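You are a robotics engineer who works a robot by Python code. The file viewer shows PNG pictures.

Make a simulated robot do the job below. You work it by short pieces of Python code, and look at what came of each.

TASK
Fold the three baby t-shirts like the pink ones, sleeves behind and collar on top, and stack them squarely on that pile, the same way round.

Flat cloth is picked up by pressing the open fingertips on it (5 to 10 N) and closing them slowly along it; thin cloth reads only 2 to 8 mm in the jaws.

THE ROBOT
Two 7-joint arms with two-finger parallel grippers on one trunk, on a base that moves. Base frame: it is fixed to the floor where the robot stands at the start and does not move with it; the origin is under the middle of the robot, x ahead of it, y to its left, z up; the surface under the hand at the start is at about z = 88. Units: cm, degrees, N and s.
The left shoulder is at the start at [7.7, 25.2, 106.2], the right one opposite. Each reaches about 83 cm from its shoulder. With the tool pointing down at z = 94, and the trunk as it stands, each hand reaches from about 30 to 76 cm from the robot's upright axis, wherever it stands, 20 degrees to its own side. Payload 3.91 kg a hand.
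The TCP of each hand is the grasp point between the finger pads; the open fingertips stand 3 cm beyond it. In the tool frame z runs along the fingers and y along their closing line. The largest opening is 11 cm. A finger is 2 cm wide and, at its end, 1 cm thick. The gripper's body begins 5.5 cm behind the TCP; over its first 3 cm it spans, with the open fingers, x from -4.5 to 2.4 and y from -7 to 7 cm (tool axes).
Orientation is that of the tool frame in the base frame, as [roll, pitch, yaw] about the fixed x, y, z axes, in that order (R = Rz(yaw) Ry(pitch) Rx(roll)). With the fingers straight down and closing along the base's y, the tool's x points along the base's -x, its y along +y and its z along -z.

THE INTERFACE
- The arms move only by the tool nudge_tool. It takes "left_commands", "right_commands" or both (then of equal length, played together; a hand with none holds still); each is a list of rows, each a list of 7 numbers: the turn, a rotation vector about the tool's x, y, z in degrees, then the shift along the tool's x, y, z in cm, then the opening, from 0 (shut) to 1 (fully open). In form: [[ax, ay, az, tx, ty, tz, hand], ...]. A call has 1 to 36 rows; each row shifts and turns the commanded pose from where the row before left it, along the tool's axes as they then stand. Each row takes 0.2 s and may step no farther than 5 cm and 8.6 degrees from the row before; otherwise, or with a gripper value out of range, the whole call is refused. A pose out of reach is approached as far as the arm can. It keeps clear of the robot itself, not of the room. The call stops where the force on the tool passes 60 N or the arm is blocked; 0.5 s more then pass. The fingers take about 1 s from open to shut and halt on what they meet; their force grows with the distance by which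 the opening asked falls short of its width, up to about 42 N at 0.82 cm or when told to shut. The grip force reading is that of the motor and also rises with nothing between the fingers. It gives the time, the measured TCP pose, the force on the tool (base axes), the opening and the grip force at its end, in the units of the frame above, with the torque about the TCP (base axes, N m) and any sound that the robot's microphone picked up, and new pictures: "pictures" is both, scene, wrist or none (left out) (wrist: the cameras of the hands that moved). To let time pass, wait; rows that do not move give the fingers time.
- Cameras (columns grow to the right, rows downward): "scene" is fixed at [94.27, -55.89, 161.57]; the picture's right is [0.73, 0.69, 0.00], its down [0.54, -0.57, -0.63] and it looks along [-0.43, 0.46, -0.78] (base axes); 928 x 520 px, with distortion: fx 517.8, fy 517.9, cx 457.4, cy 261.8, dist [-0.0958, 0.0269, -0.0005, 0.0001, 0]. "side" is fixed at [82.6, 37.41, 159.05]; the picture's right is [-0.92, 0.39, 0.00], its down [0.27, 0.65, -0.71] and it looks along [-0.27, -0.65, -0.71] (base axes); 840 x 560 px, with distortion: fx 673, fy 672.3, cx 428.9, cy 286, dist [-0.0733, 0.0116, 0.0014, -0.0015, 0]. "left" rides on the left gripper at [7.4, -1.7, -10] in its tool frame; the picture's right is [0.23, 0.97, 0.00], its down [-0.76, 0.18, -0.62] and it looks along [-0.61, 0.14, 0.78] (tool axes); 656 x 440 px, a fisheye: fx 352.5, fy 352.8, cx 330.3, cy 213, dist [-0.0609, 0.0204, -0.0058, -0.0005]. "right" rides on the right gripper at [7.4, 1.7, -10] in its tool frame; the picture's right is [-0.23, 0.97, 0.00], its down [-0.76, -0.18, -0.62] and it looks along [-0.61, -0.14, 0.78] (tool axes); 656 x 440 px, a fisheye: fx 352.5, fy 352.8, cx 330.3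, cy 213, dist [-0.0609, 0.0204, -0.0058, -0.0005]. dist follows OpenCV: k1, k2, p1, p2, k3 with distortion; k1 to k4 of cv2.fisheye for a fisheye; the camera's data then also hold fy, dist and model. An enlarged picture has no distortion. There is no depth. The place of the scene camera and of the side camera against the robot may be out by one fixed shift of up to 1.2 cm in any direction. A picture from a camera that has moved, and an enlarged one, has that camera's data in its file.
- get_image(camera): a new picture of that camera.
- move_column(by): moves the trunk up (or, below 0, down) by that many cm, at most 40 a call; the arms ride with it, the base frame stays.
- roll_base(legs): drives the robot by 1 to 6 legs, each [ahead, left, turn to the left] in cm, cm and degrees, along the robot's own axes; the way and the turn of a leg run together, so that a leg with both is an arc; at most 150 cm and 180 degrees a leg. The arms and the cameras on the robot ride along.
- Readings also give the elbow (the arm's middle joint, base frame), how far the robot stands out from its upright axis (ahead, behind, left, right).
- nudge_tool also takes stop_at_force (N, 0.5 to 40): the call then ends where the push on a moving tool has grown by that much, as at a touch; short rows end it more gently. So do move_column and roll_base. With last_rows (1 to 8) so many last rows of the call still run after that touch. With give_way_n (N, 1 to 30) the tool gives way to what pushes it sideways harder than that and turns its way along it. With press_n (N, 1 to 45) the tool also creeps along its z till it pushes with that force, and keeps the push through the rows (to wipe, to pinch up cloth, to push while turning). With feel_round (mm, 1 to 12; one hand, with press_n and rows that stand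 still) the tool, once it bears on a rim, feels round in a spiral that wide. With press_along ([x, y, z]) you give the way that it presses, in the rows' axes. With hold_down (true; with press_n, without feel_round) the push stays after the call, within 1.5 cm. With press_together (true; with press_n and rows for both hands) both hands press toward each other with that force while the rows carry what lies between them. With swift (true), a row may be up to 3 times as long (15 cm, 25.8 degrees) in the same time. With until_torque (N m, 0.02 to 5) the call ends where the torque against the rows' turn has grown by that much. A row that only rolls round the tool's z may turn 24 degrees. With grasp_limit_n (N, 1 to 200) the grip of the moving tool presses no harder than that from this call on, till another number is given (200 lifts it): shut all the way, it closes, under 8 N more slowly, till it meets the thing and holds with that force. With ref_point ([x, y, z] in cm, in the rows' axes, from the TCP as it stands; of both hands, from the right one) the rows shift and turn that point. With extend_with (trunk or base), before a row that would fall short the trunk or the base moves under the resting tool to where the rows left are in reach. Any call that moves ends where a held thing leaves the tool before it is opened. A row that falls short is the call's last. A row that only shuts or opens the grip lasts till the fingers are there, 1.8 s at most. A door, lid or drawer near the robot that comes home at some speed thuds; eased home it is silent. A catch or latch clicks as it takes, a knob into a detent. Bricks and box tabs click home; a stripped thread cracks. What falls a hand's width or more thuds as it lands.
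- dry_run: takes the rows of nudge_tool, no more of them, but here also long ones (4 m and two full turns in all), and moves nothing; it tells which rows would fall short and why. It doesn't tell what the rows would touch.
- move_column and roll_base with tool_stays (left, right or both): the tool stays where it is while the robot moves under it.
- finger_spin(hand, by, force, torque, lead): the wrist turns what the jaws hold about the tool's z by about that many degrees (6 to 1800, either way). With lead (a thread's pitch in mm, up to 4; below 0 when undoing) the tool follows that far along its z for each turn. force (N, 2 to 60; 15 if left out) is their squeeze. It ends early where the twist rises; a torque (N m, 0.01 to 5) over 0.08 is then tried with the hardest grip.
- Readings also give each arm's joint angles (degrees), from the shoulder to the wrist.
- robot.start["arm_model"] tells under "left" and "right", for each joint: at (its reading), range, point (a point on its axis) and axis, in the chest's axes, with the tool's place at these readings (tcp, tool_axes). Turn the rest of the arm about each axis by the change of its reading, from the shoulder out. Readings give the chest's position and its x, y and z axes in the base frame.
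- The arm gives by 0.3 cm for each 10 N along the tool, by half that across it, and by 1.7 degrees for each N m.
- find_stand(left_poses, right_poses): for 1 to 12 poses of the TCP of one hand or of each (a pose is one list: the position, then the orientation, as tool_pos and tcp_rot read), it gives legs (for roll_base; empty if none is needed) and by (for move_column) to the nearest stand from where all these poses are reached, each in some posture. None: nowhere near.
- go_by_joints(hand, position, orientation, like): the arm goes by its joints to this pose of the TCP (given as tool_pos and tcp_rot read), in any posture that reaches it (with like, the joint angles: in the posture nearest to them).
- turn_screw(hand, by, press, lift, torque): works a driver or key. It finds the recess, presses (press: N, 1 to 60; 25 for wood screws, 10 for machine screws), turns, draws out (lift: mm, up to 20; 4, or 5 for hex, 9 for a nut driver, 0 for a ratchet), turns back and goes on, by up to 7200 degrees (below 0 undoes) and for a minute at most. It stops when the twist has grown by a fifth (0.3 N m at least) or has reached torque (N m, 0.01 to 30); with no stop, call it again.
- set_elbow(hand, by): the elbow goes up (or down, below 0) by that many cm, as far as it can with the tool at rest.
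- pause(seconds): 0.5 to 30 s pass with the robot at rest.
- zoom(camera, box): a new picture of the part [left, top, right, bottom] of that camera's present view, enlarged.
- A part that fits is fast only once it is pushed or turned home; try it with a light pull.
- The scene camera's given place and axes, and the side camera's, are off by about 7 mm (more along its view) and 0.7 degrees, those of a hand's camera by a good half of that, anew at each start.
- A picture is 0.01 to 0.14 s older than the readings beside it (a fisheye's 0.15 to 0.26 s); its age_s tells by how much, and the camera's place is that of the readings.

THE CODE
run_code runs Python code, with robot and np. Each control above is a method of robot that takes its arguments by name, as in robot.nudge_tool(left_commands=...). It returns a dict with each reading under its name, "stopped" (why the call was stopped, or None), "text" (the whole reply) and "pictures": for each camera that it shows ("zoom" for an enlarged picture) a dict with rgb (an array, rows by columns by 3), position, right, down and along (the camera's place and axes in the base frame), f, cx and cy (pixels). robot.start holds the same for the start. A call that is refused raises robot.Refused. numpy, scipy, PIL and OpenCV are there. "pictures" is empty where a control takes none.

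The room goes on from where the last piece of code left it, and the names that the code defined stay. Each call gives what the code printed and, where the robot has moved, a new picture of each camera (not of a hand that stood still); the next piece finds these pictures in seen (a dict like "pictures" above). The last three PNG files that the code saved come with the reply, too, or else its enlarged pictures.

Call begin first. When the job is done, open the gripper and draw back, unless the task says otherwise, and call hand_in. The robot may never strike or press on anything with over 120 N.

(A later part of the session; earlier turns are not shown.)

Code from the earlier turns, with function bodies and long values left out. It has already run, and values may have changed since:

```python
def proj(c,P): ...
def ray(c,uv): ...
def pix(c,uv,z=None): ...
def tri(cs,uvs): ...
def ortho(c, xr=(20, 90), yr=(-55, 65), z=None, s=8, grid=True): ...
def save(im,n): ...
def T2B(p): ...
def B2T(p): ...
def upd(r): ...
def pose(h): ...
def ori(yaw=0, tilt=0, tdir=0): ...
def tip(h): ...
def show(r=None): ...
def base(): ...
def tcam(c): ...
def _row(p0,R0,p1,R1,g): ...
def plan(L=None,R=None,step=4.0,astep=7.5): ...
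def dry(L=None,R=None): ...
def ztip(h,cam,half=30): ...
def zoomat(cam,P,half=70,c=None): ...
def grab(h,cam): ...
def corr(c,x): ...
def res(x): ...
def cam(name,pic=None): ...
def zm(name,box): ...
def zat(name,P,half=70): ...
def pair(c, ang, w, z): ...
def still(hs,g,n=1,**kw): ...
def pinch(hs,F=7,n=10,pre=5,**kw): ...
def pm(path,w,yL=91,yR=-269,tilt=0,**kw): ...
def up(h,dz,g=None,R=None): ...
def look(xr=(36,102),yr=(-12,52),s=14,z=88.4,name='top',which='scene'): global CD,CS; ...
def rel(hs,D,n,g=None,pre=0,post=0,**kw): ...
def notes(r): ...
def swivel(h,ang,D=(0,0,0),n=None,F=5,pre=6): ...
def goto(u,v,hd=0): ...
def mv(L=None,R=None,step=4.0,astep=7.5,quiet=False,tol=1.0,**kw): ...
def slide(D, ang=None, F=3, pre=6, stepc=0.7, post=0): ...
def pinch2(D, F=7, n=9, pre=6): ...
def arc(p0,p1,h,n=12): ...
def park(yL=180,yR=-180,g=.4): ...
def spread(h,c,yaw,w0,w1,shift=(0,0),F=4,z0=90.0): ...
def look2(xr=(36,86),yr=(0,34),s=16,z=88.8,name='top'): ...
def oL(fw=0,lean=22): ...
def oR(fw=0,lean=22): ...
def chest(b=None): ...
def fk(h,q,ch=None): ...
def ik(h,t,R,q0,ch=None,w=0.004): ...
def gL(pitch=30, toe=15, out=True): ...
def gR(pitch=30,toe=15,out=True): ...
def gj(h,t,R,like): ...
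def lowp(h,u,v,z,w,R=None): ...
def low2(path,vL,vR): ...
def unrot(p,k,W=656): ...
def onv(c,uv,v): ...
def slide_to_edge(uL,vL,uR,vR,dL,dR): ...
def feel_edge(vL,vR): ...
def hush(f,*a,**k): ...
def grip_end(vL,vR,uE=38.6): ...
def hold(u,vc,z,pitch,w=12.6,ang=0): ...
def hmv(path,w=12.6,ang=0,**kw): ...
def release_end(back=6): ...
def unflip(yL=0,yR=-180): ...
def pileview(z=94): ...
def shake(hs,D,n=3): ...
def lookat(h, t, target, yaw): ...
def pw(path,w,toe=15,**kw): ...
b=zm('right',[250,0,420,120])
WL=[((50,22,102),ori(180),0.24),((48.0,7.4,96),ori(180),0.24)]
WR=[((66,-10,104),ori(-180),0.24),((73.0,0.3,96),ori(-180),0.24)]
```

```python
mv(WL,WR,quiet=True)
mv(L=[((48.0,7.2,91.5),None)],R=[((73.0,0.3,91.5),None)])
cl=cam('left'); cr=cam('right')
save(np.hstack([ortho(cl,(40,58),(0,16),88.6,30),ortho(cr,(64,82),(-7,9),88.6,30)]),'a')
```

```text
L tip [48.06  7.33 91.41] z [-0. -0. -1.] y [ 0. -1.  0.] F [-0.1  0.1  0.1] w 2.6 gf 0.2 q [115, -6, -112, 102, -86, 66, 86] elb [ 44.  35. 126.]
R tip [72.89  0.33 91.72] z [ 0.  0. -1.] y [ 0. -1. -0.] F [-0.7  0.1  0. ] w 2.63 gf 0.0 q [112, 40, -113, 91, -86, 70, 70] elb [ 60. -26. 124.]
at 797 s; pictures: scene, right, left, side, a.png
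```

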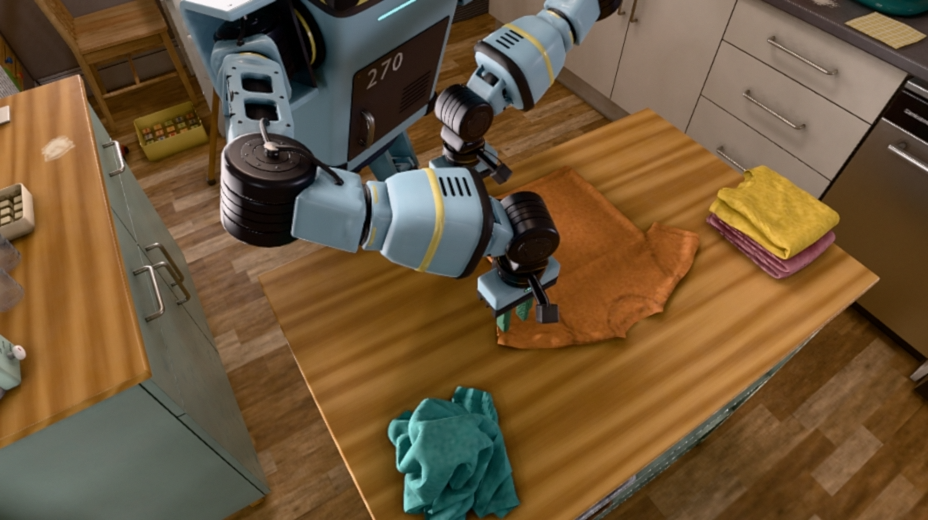

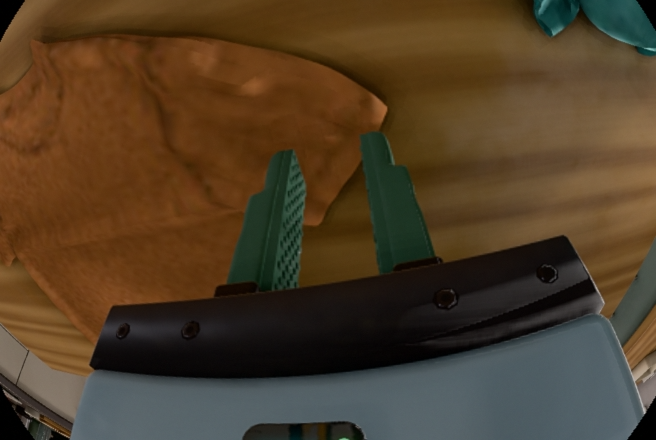

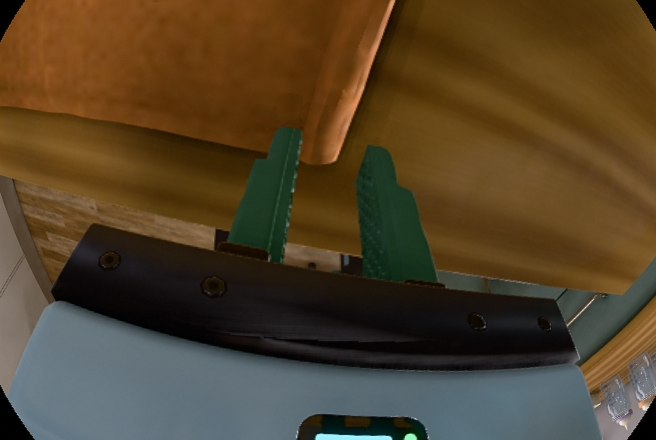

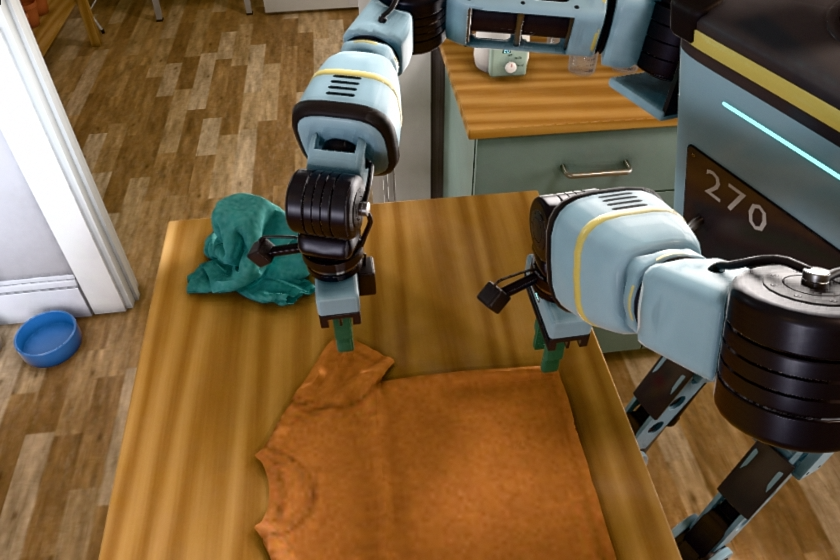

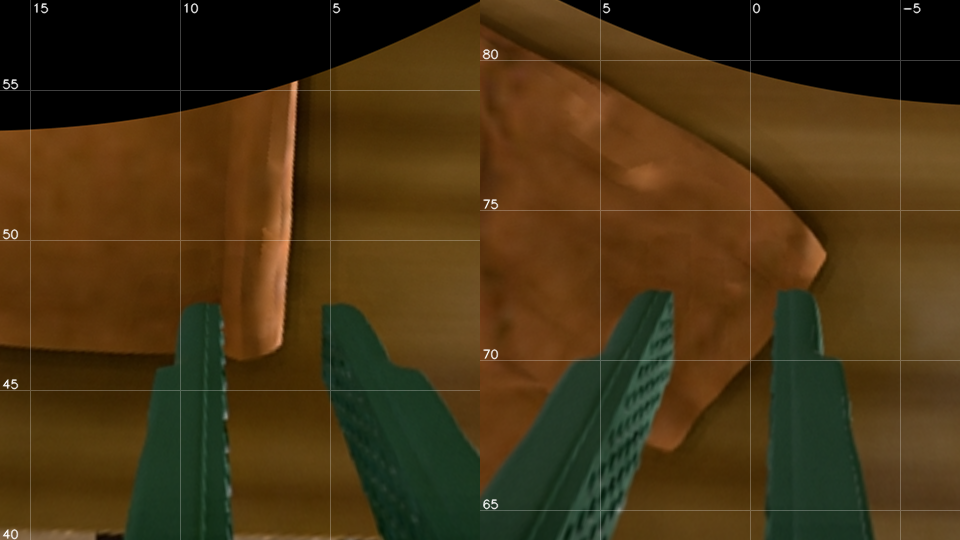

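```python
mv(L=[((48.0,7.6,89.1),None)],R=[((72.9,0.1,89.1),None)],step=1,quiet=True)
pinch2({'L':(0,1.2),'R':(0,1.2)},F=7)
pL,pR=tip('L'),tip('R')
AL=arc((48.0,8.8,88.3),(48.0,15.2,89.8),3.0,12); AR=arc((72.9,1.3,88.3),(73.0,21.7,89.9),8.3,12)
mv(AL[:4],AR[:4],step=2)
a=zat('scene',(60,8,90),130); save(a['rgb'],'a')
```

```text
L tip [48.    8.54 88.26] z [-0. -0. -1.] y [-0. -1.  0.] F [-0.3 -1.8  7.4] w 0.29 gf 31.2 q [112, -6, -115, 102, -90, 63, 86] elb [ 43.  36. 124.]
R tip [72.84  1.29 88.27] z [ 0.01 -0.   -1.  ] y [-0. -1. -0.] F [ 0.8 -1.4  7.8] w 0.18 gf 42.1 q [108, 37, -114, 88, -88, 68, 71] elb [ 61. -25. 122.]
L tip [48.11 10.63 90.9 ] z [-0.  0. -1.] y [ 0. -1. -0.] F [-0.7  0.7 -0.4] w 0.29 gf 29.8 q [115, -2, -113, 106, -88, 65, 85] elb [ 43.  38. 126.]
R tip [72.93  6.5  95.48] z [ 0. -0. -1.] y [-0. -1.  0.] F [-0.  -0.2 -0.4] w 0.18 gf 41.7 q [114, 32, -109, 86, -83, 75, 72] elb [ 61. -21. 125.]
at 805 s; pictures: scene, right, left, side, a.png
```

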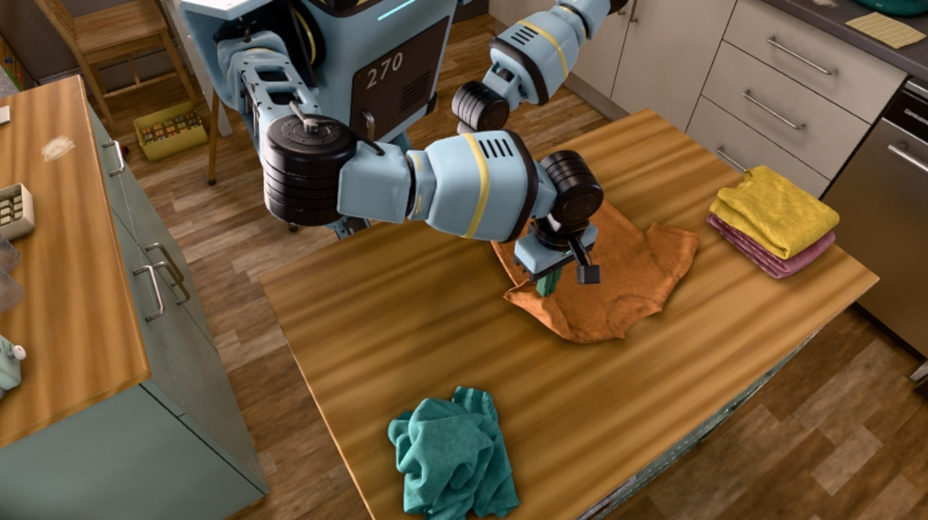

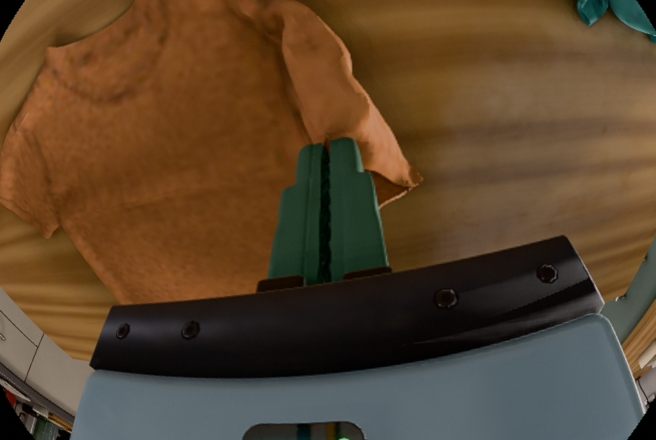

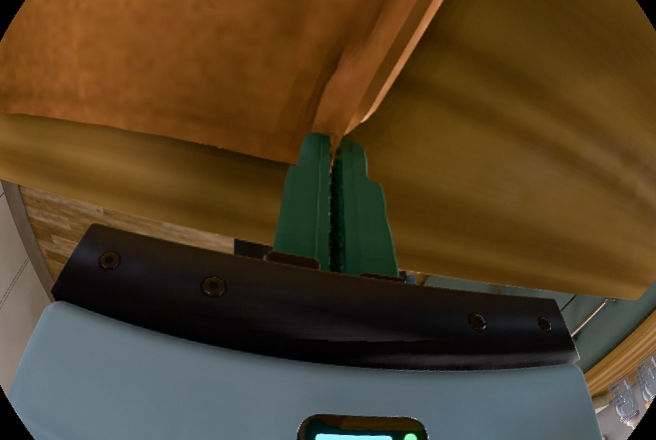

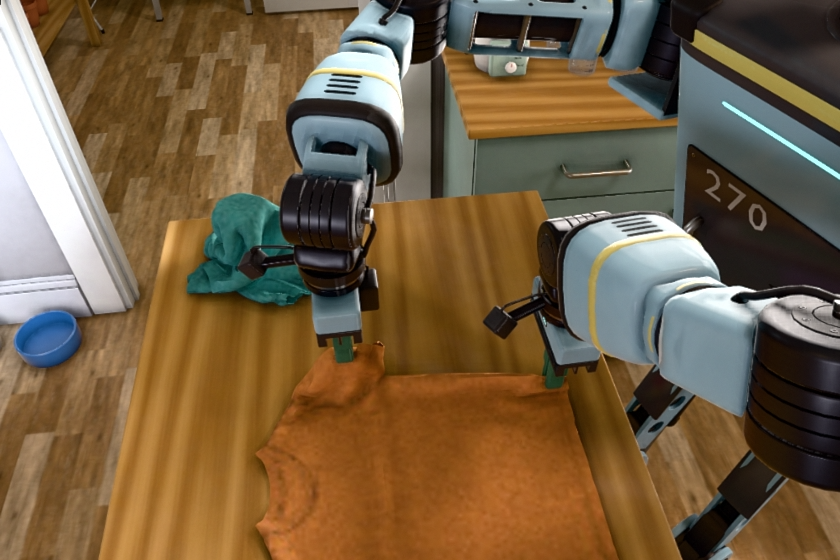

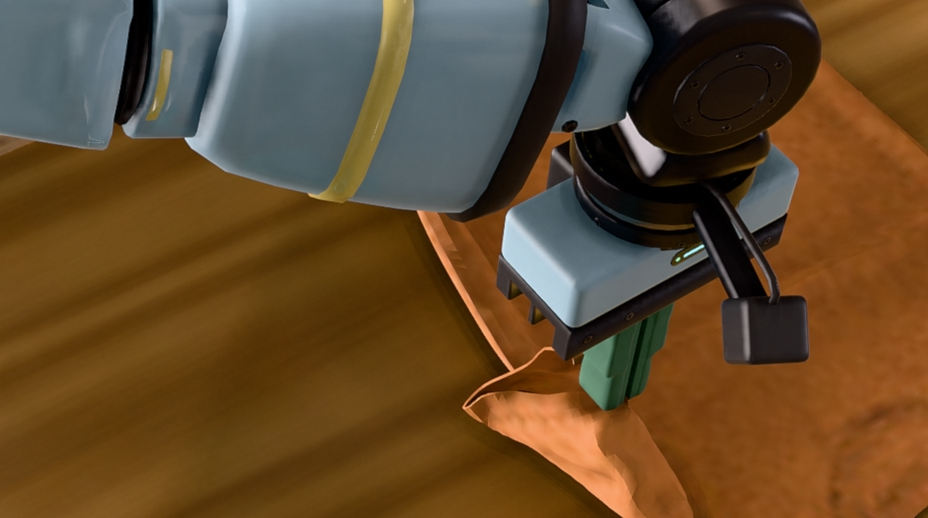

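```python
mv(L=[((48,9.4,89.6),),((48,8.8,89.0),)],R=[((72.9,3,92.5),),((72.9,0.8,89.0),)],step=1.5,quiet=True)
rel('R',(0,-0.8,0),4,g=0.24); rel('R',(0,0,3),3)
cr=cam('right'); save(ortho(cr,(64,82),(-7,9),88.6,30),'a')
```

```text
L tip [47.99  8.81 89.08] z [-0.  0. -1.] y [-0. -1. -0.] F [-0.3  0.3  0. ] w 0.29 gf 30.6 q [113, -5, -114, 103, -89, 64, 87] elb [ 43.  36. 124.]
R tip [72.95 -0.1  89.03] z [ 0. -0. -1.] y [-0. -1.  0.] F [-0.1  0.9 -0.4] w 2.62 gf 0.0 q [110, 40, -113, 90, -88, 68, 70] elb [ 60. -26. 122.]
L tip [47.99  8.81 89.08] z [-0.  0. -1.] y [ 0. -1. -0.] F [ 0.4 -0.3  1. ] w 0.29 gf 30.6 q [113, -5, -114, 103, -89, 64, 87] elb [ 43.  36. 124.]
R tip [ 7.304e+01 -5.000e-02  9.192e+01] z [ 0. -0. -1.] y [-0. -1.  0.] F [-0.3  0.8 -0.3] w 2.62 gf 0.1 q [112, 41, -112, 92, -86, 72, 70] elb [ 60. -26. 124.]
at 809 s; pictures: scene, right, left, side, a.png
```

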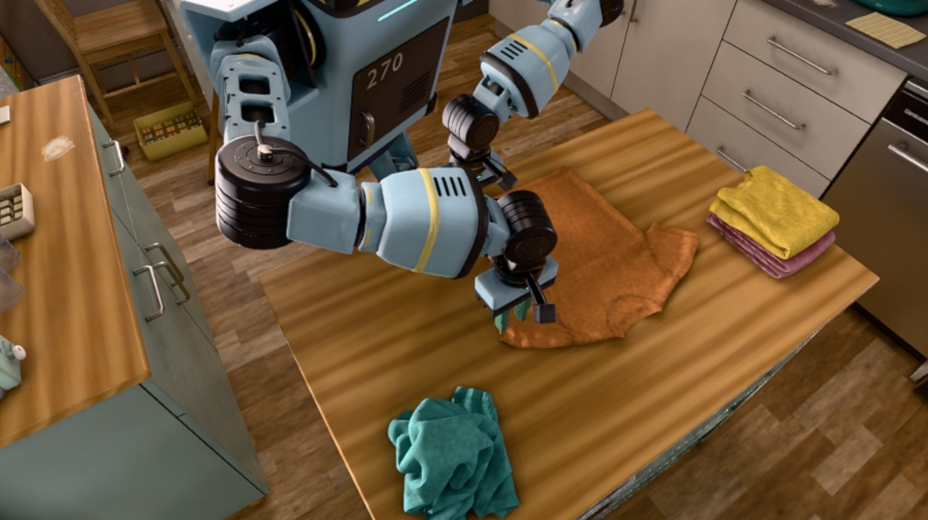

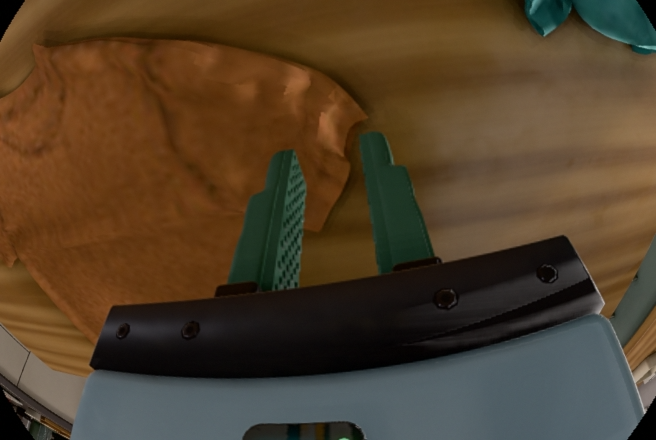

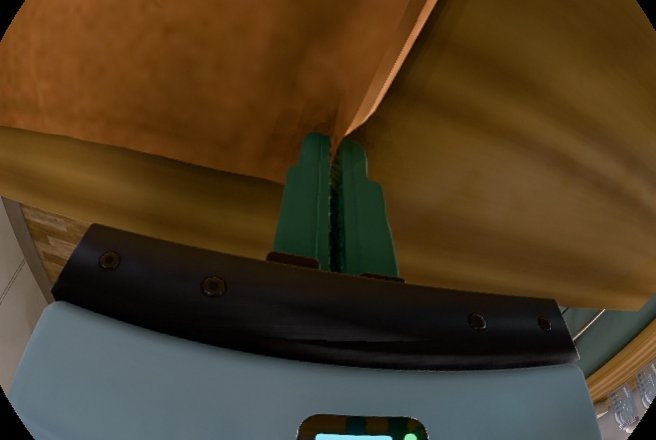

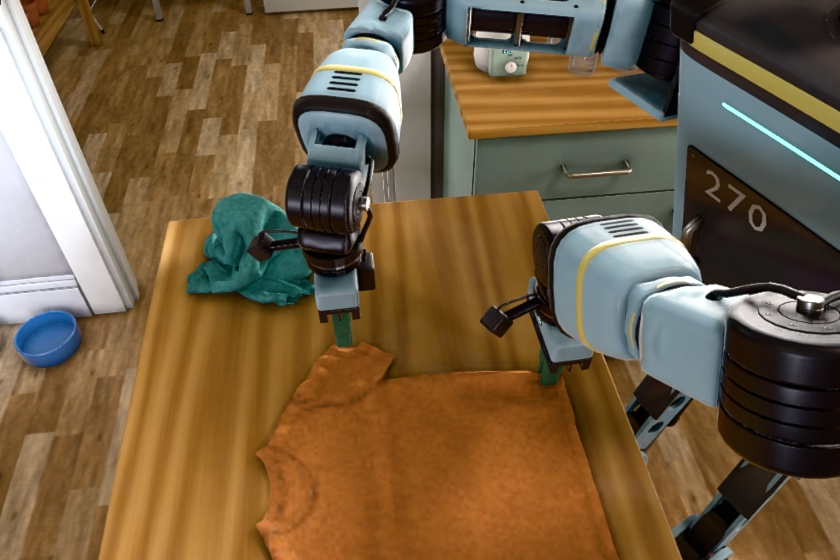

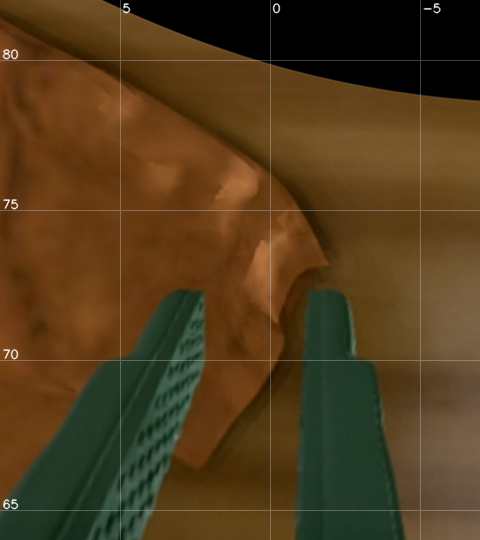

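```python
mv(R=[((73.5,-0.4,91.5),None,0.35),((73.5,-0.4,89.0),)],step=1,quiet=True)
pinch2({'R':(0,1.9)},F=7)
AL=arc((48.0,8.8,88.9),(48.0,15.2,89.8),2.7,12); AR=arc((73.5,1.5,88.3),(73.5,21.3,89.9),8.2,12)
mv(AL[:4],AR[:4],step=2)
a=zat('scene',(72,6,92),60); save(a['rgb'],'a')
```

```text
L tip [47.95  8.8  89.1 ] z [-0.  0. -1.] y [-0. -1. -0.] F [ 0.7 -0.3  0.2] w 0.29 gf 30.2 q [113, -5, -114, 103, -89, 64, 87] elb [ 43.  36. 124.]
R tip [73.51  1.52 88.12] z [ 0. -0. -1.] y [-0. -1. -0.] F [ 1.  -1.5  6.6] w 0.35 gf 17.8 q [107, 37, -112, 87, -88, 69, 70] elb [ 61. -24. 121.]
L tip [48.09 10.27 91.53] z [-0.  0. -1.] y [ 0. -1. -0.] F [ 0.8 -0.3  0. ] w 0.29 gf 30.7 q [115, -2, -112, 106, -87, 66, 85] elb [ 43.  38. 126.]
R tip [73.41  6.48 95.51] z [-0.  0. -1.] y [-0. -1.  0.] F [0.5 0.1 0.9] w 0.35 gf 17.8 q [113, 32, -108, 84, -83, 77, 71] elb [ 61. -21. 124.]
at 817 s; pictures: scene, right, left, side, a.png
```

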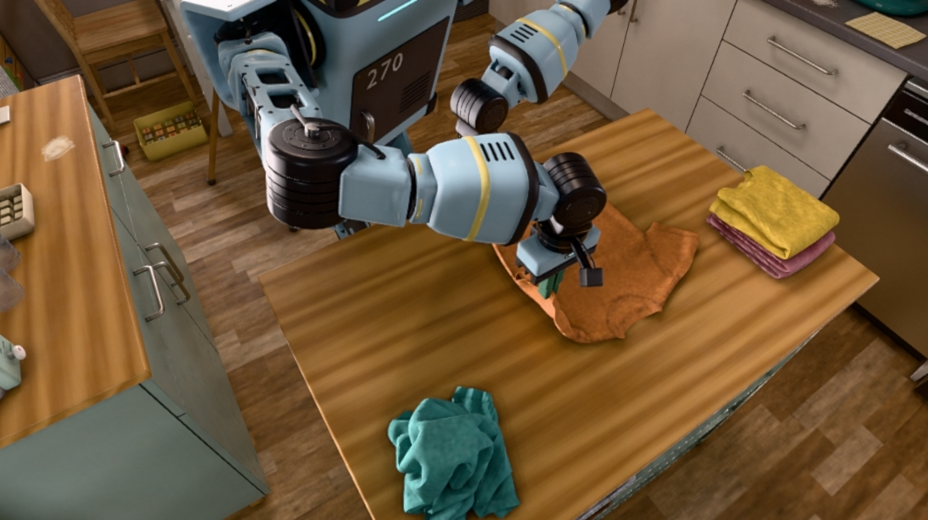

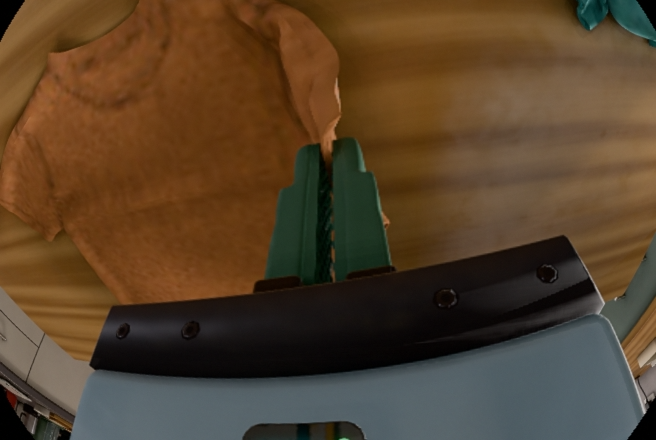

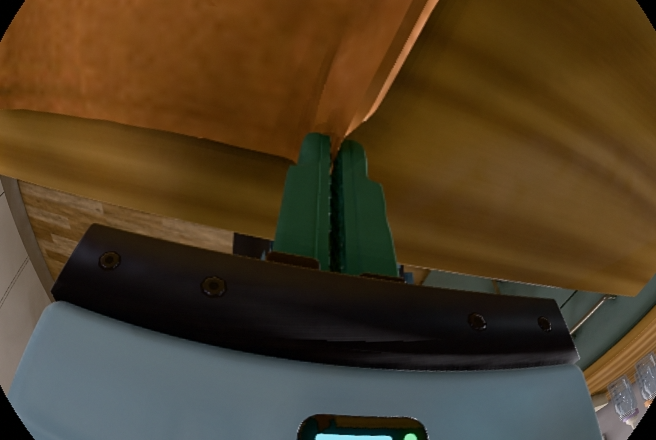

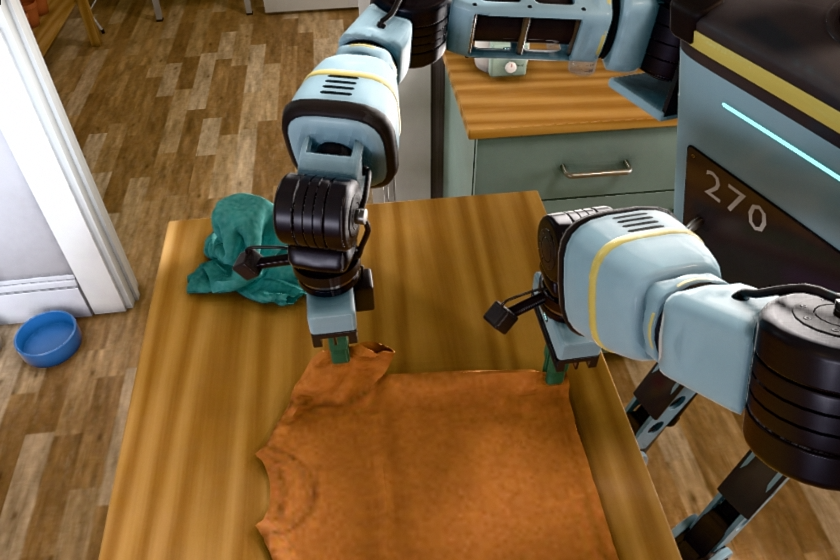

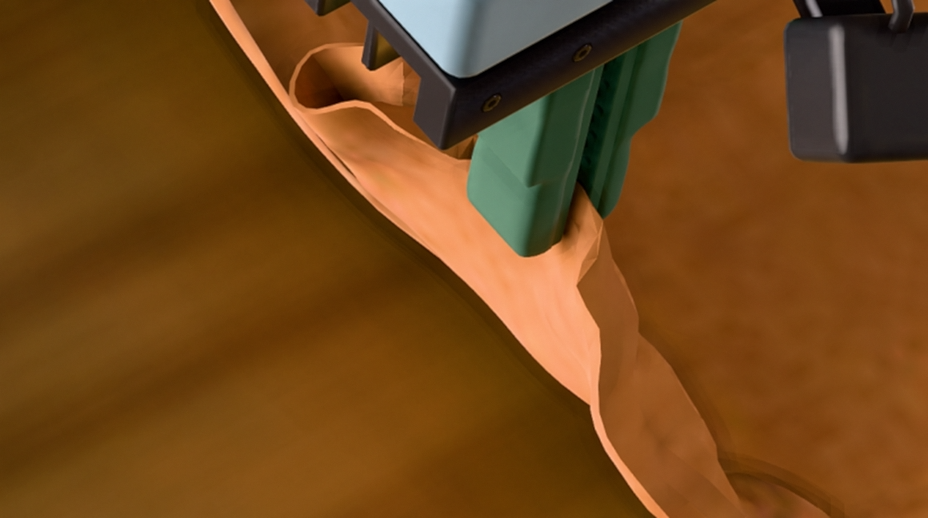

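```python
mv(AL[4:],AR[4:],step=1.5)
a=zat('side',(63,16,89),200); save(a['rgb'],'a')
cr=cam('right'); cl=cam('left'); save(np.hstack([ortho(cl,(42,60),(6,26),89,25),ortho(cr,(64,82),(8,28),89,25)]),'b')
```

```text
L tip [47.92 15.22 89.76] z [-0.  0. -1.] y [ 0. -1. -0.] F [0.2 0.1 0. ] w 0.29 gf 30.5 q [115, 5, -116, 110, -91, 63, 83] elb [ 41.  42. 125.]
R tip [73.62 21.34 89.79] z [-0.  0. -1.] y [-0. -1.  0.] F [-0.3 -0.2 -0.5] w 0.35 gf 17.5 q [103, 3, -107, 50, -81, 75, 66] elb [ 59.  -5. 119.]
at 820 s; pictures: scene, right, left, side, a.png, b.png
```

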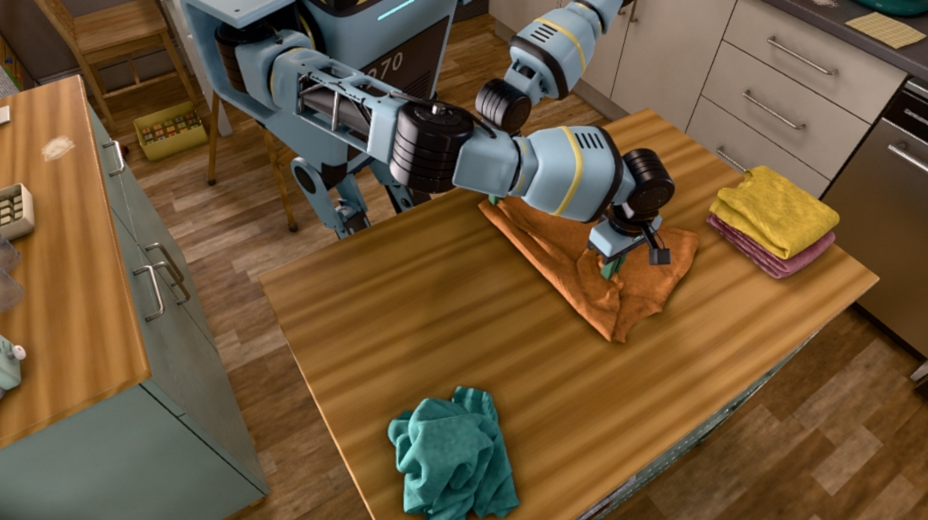

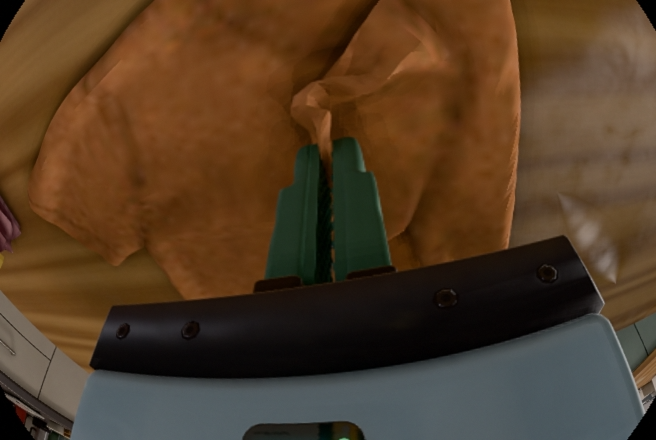

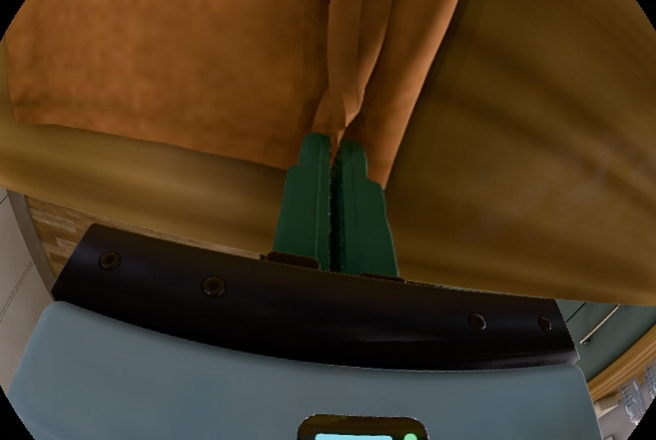

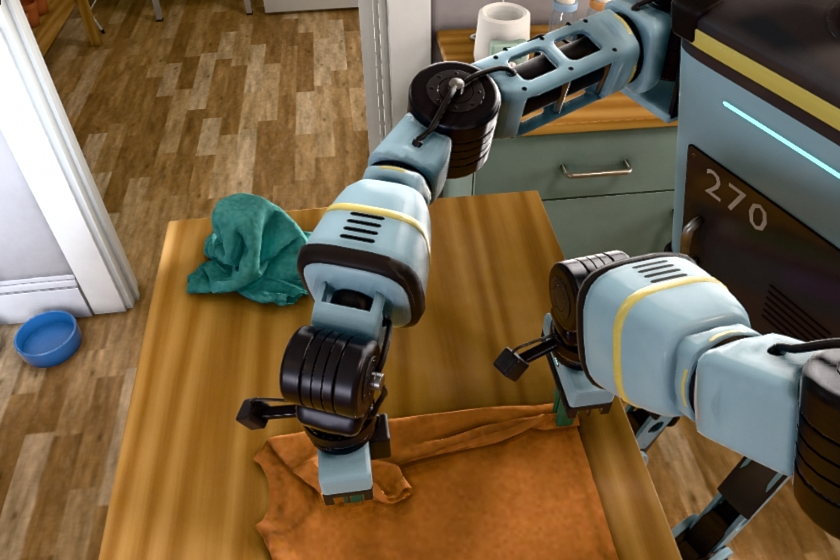

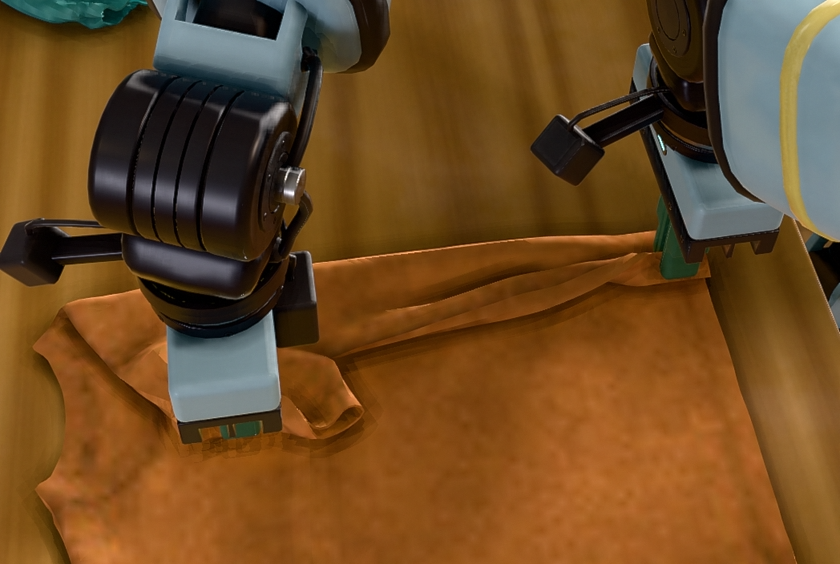

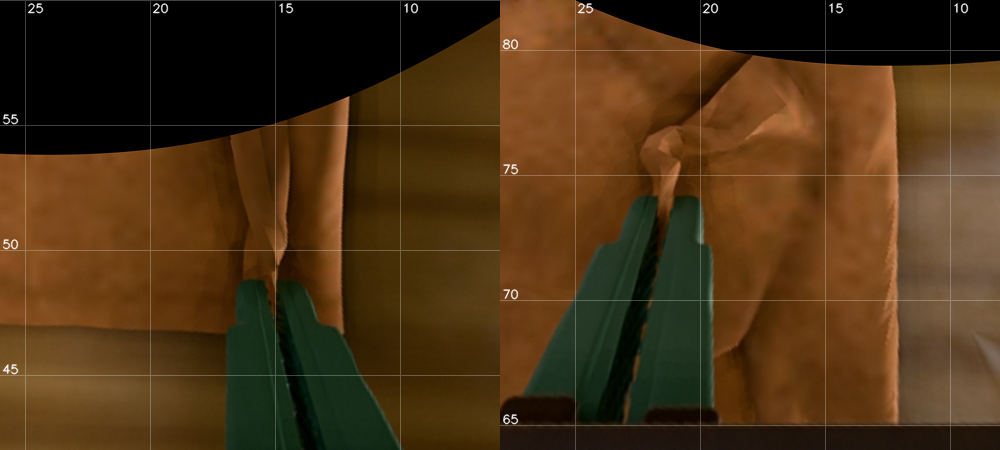

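```python
rel('LR',(0,0.5,0),5,g=0.3)
rel('LR',(0,1.0,-0.4),2)
rel('LR',(0,4.5,0),8)
rel('LR',(0,0,8),4)
park(180,-180)
im=look()
```

```text
L tip [47.91 15.7  89.73] z [-0.  0. -1.] y [-0. -1. -0.] F [ 0.3 -0.1 -0.4] w 3.28 gf 0.0 q [115, 6, -116, 110, -91, 63, 82] elb [ 41.  42. 126.]
R tip [73.66 21.63 89.97] z [ 0.  0. -1.] y [-0. -1. -0.] F [ 0.3 -0.5 -1.1] w 3.34 gf 0.0 q [103, 2, -106, 48, -81, 75, 66] elb [ 59.  -4. 119.]
L tip [48.03 16.77 89.35] z [-0.  0. -1.] y [-0. -1. -0.] F [-0.4  0.3  0.2] w 3.28 gf 0.0 q [114, 8, -117, 111, -92, 63, 82] elb [ 41.  43. 126.]
R tip [73.46 22.75 89.54] z [ 0.  0. -1.] y [-0. -1. -0.] F [-1.  -0.1  0.3] w 3.34 gf 0.0 q [102, 0, -106, 44, -81, 76, 64] elb [ 58.  -3. 119.]
  >> right hand out of reach, approached as far as the arm can: row 8 (row 8: the arm is stretched; short by 0.4 cm and 0.0 degrees)
L tip [47.81 21.24 89.29] z [-0.  0. -1.] y [-0. -1. -0.] F [ 0.8 -0.5 -0.4] w 3.28 gf 0.1 q [116, 14, -120, 114, -92, 62, 78] elb [ 39.  47. 126.]
R tip [73.6  26.73 89.56] z [ 0.  0. -1.] y [-0. -1. -0.] F [-0.9 -0.2  0.3] w 3.34 gf 0.0 q [98, -17, -108, 14, -76, 79, 51] elb [ 52.   5. 117.]
L tip [47.81 21.25 97.26] z [-0.  0. -1.] y [-0. -1. -0.] F [ 0.4  1.  -0.2] w 3.28 gf 0.1 q [124, 18, -113, 117, -82, 68, 75] elb [ 37.  48. 131.]
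R tip [73.58 26.71 97.58] z [ 0.  0. -1.] y [-0. -1. -0.] F [-0.   0.8 -0.1] w 3.34 gf 0.0 q [108, -10, -106, 29, -75, 84, 59] elb [ 55.   2. 122.]
at 832 s; pictures: scene, right, left, side, top.png
```

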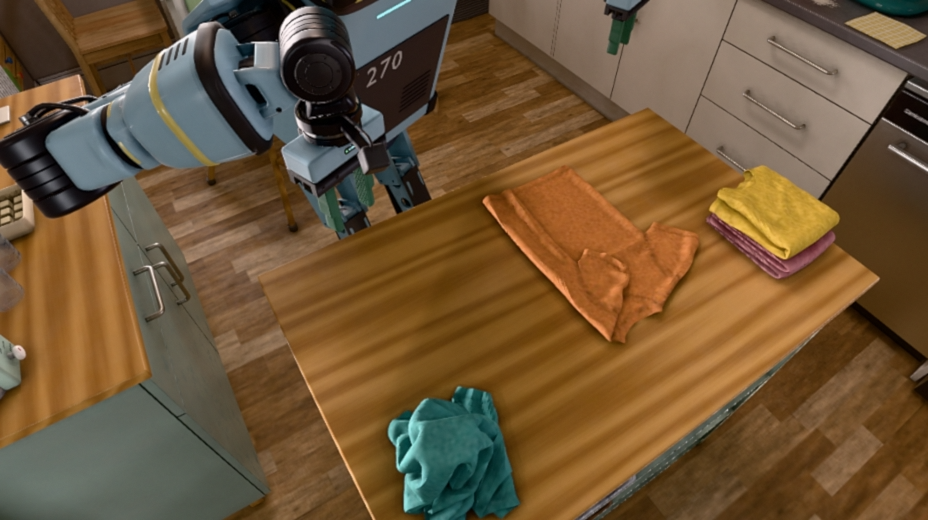

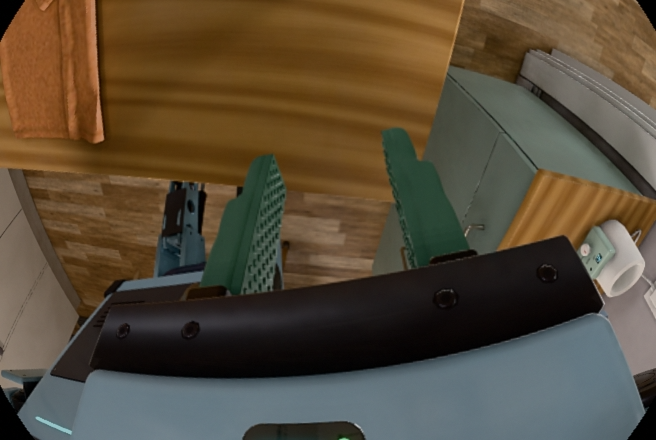

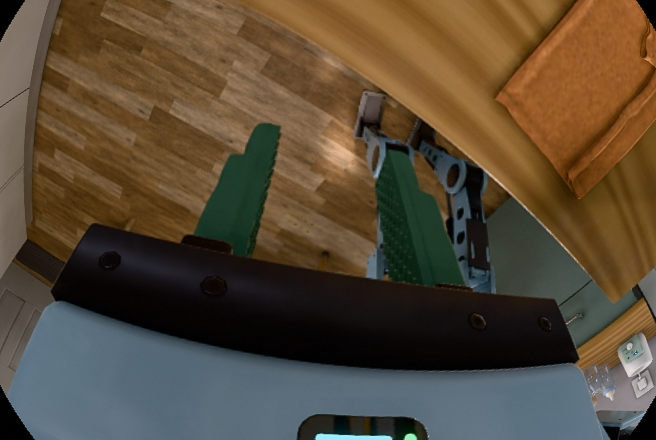

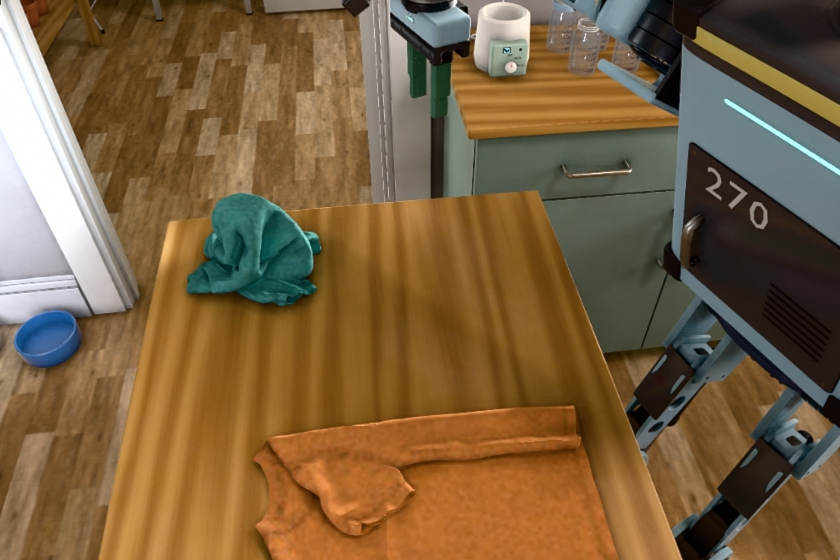

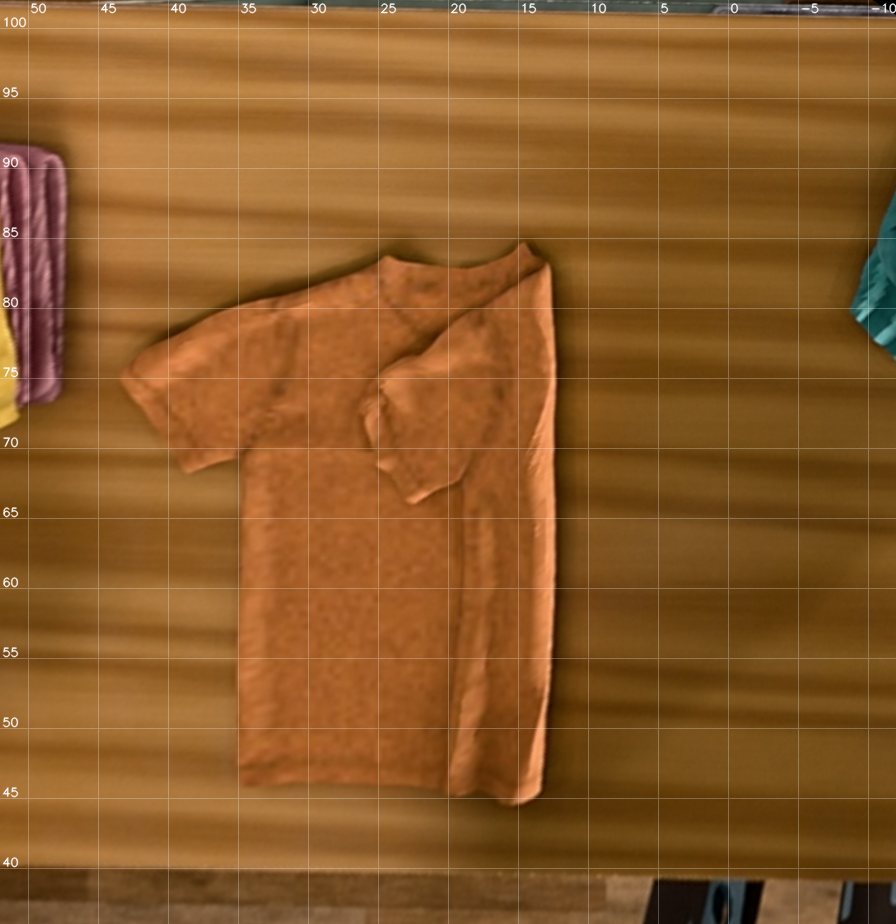

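```python
goto(17,34.6,0); goto(17,34.6,-20)
WR=[((50,20,102),ori(-180),0.24),((48.2,34.0,96),ori(-180),0.24),((48.2,34.0,91.5),)]
WL=[((66,48,106),ori(180),0.35),((75.0,41.9,98),ori(180),0.35),((75.0,41.9,91.5),)]
dry(WL,WR)
mv(WL,WR)
cl=cam('left'); cr=cam('right')
save(np.hstack([ortho(cl,(64,82),(33,49),88.6,30),ortho(cr,(40,58),(26,42),88.6,30)]),'a')
```

```text
base(T) [17.2 34.2] head -0.3 chest [ 18.6  34.5 122.8] [0.9297, -0.2449, -0.2752] trunk [-47.6, 3.8] out [48.0, 28.0, 62.7, 63.9]
base(T) [16.8 34.3] head -20.1 chest [ 18.5  34.  122.9] [0.7925, -0.5443, -0.2752] trunk [-47.6, 3.8] out [48.0, 28.0, 62.8, 63.9]
every row is in reach
L tip [75.04 41.88 91.5 ] z [ 0.  0. -1.] y [-0.01 -1.   -0.  ] F [-0.3  0.1  0.4] w 3.88 gf 0.1 q [116, 41, -121, 90, -82, 66, 66] elb [ 61.  66. 126.]
R tip [48.15 34.12 91.55] z [-0.  0. -1.] y [-0.01 -1.   -0.  ] F [-0.2  0.4 -0.1] w 2.64 gf 0.0 q [108, -7, -107, 102, -91, 72, 89] elb [ 44.   5. 123.]
at 842 s; pictures: scene, right, left, side, a.png
```

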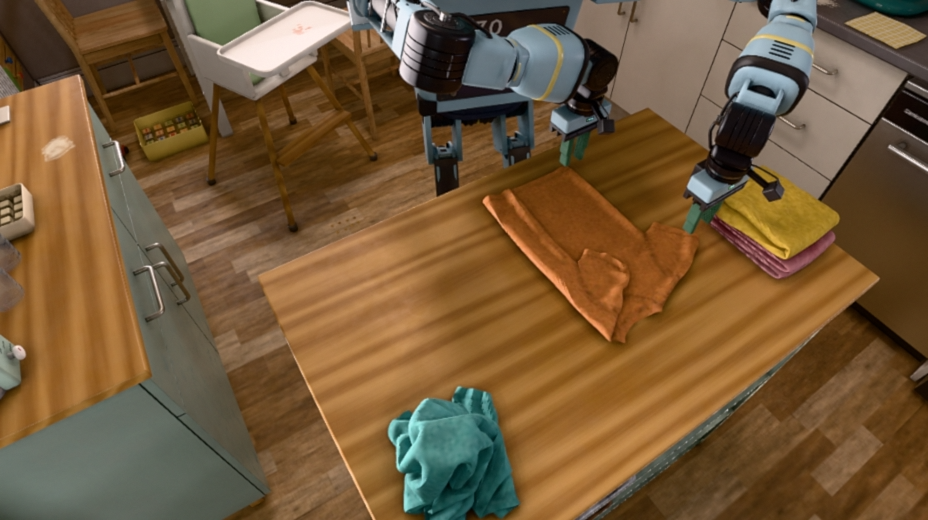

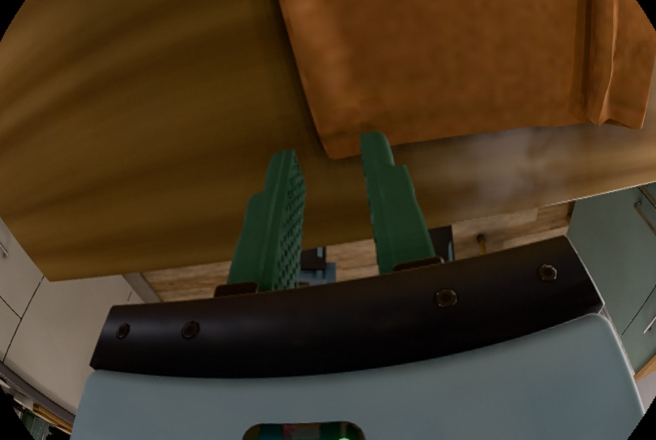

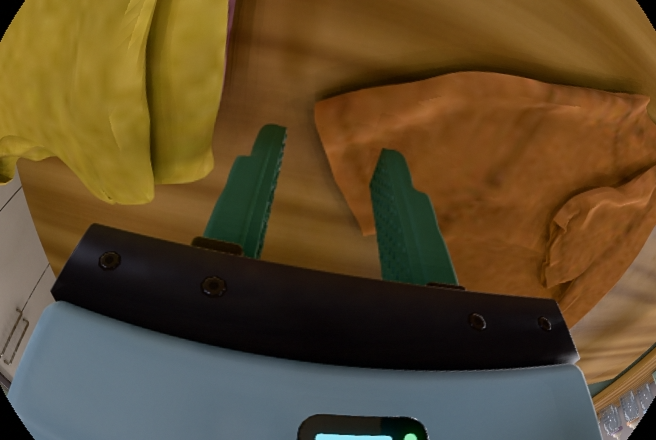

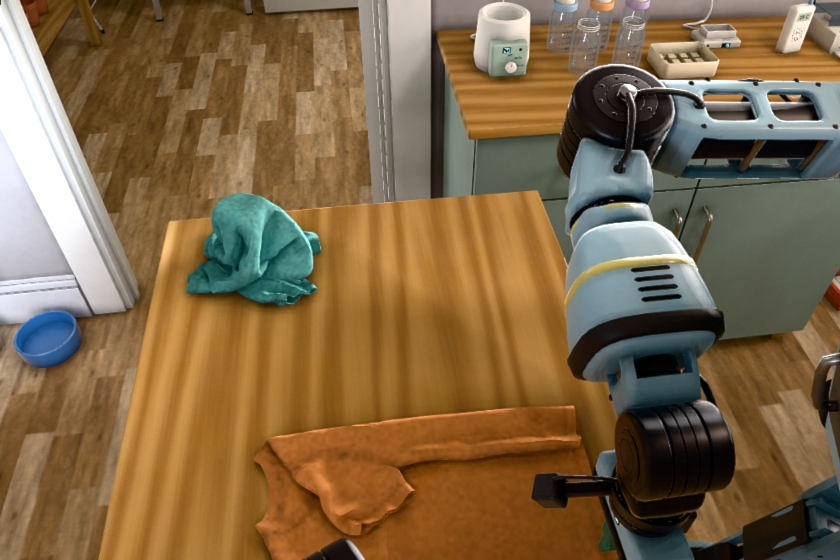

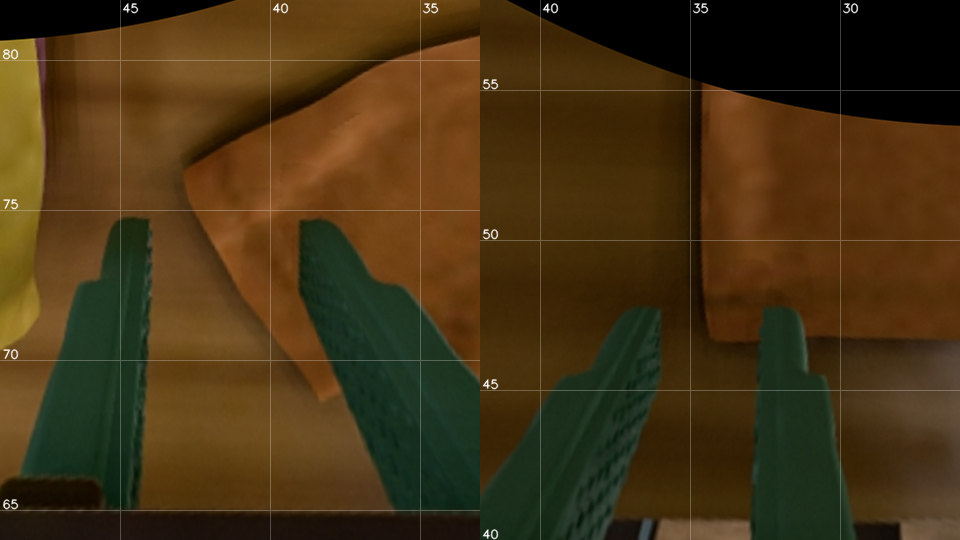

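```python
mv(L=[((75.5,41.3,91),),((75.5,41.3,89.1),)],R=[((48.5,33.5,91),),((48.5,33.5,89.1),)],step=1,quiet=True)
pinch2({'L':(0,-1.9),'R':(0,-1.2)},F=7)
AR=arc((48.5,32.3,88.3),(48.5,25.1,89.8),3.0,12); AL=arc((75.5,39.4,88.3),(75.3,18.6,90.8),8.3,12)
mv(AL[:4],AR[:4],step=2)
a=zat('scene',(62,32,91),110); save(a['rgb'],'a')
```

```text
L tip [75.53 39.44 88.22] z [ 0.01 -0.   -1.  ] y [-0. -1.  0.] F [1.2 0.8 6.9] w 0.39 gf 10.2 q [111, 36, -120, 85, -83, 64, 66] elb [ 62.  64. 123.]
R tip [48.51 32.31 88.23] z [-0.  0. -1.] y [ 0. -1. -0.] F [0.2 0.8 7.4] w 0.28 gf 41.7 q [106, -5, -111, 102, -94, 69, 88] elb [ 44.   4. 121.]
L tip [75.5  34.09 95.76] z [ 0. -0. -1.] y [-0. -1.  0.] F [-0.4  0.3 -0.8] w 0.39 gf 10.4 q [117, 30, -115, 83, -78, 72, 68] elb [ 62.  60. 127.]
R tip [48.53 30.36 90.97] z [-0. -0. -1.] y [ 0. -1. -0.] F [-0.1  0.1  1.2] w 0.28 gf 41.8 q [110, -1, -109, 106, -92, 71, 87] elb [ 44.   2. 123.]
at 849 s; pictures: scene, right, left, side, a.png
```

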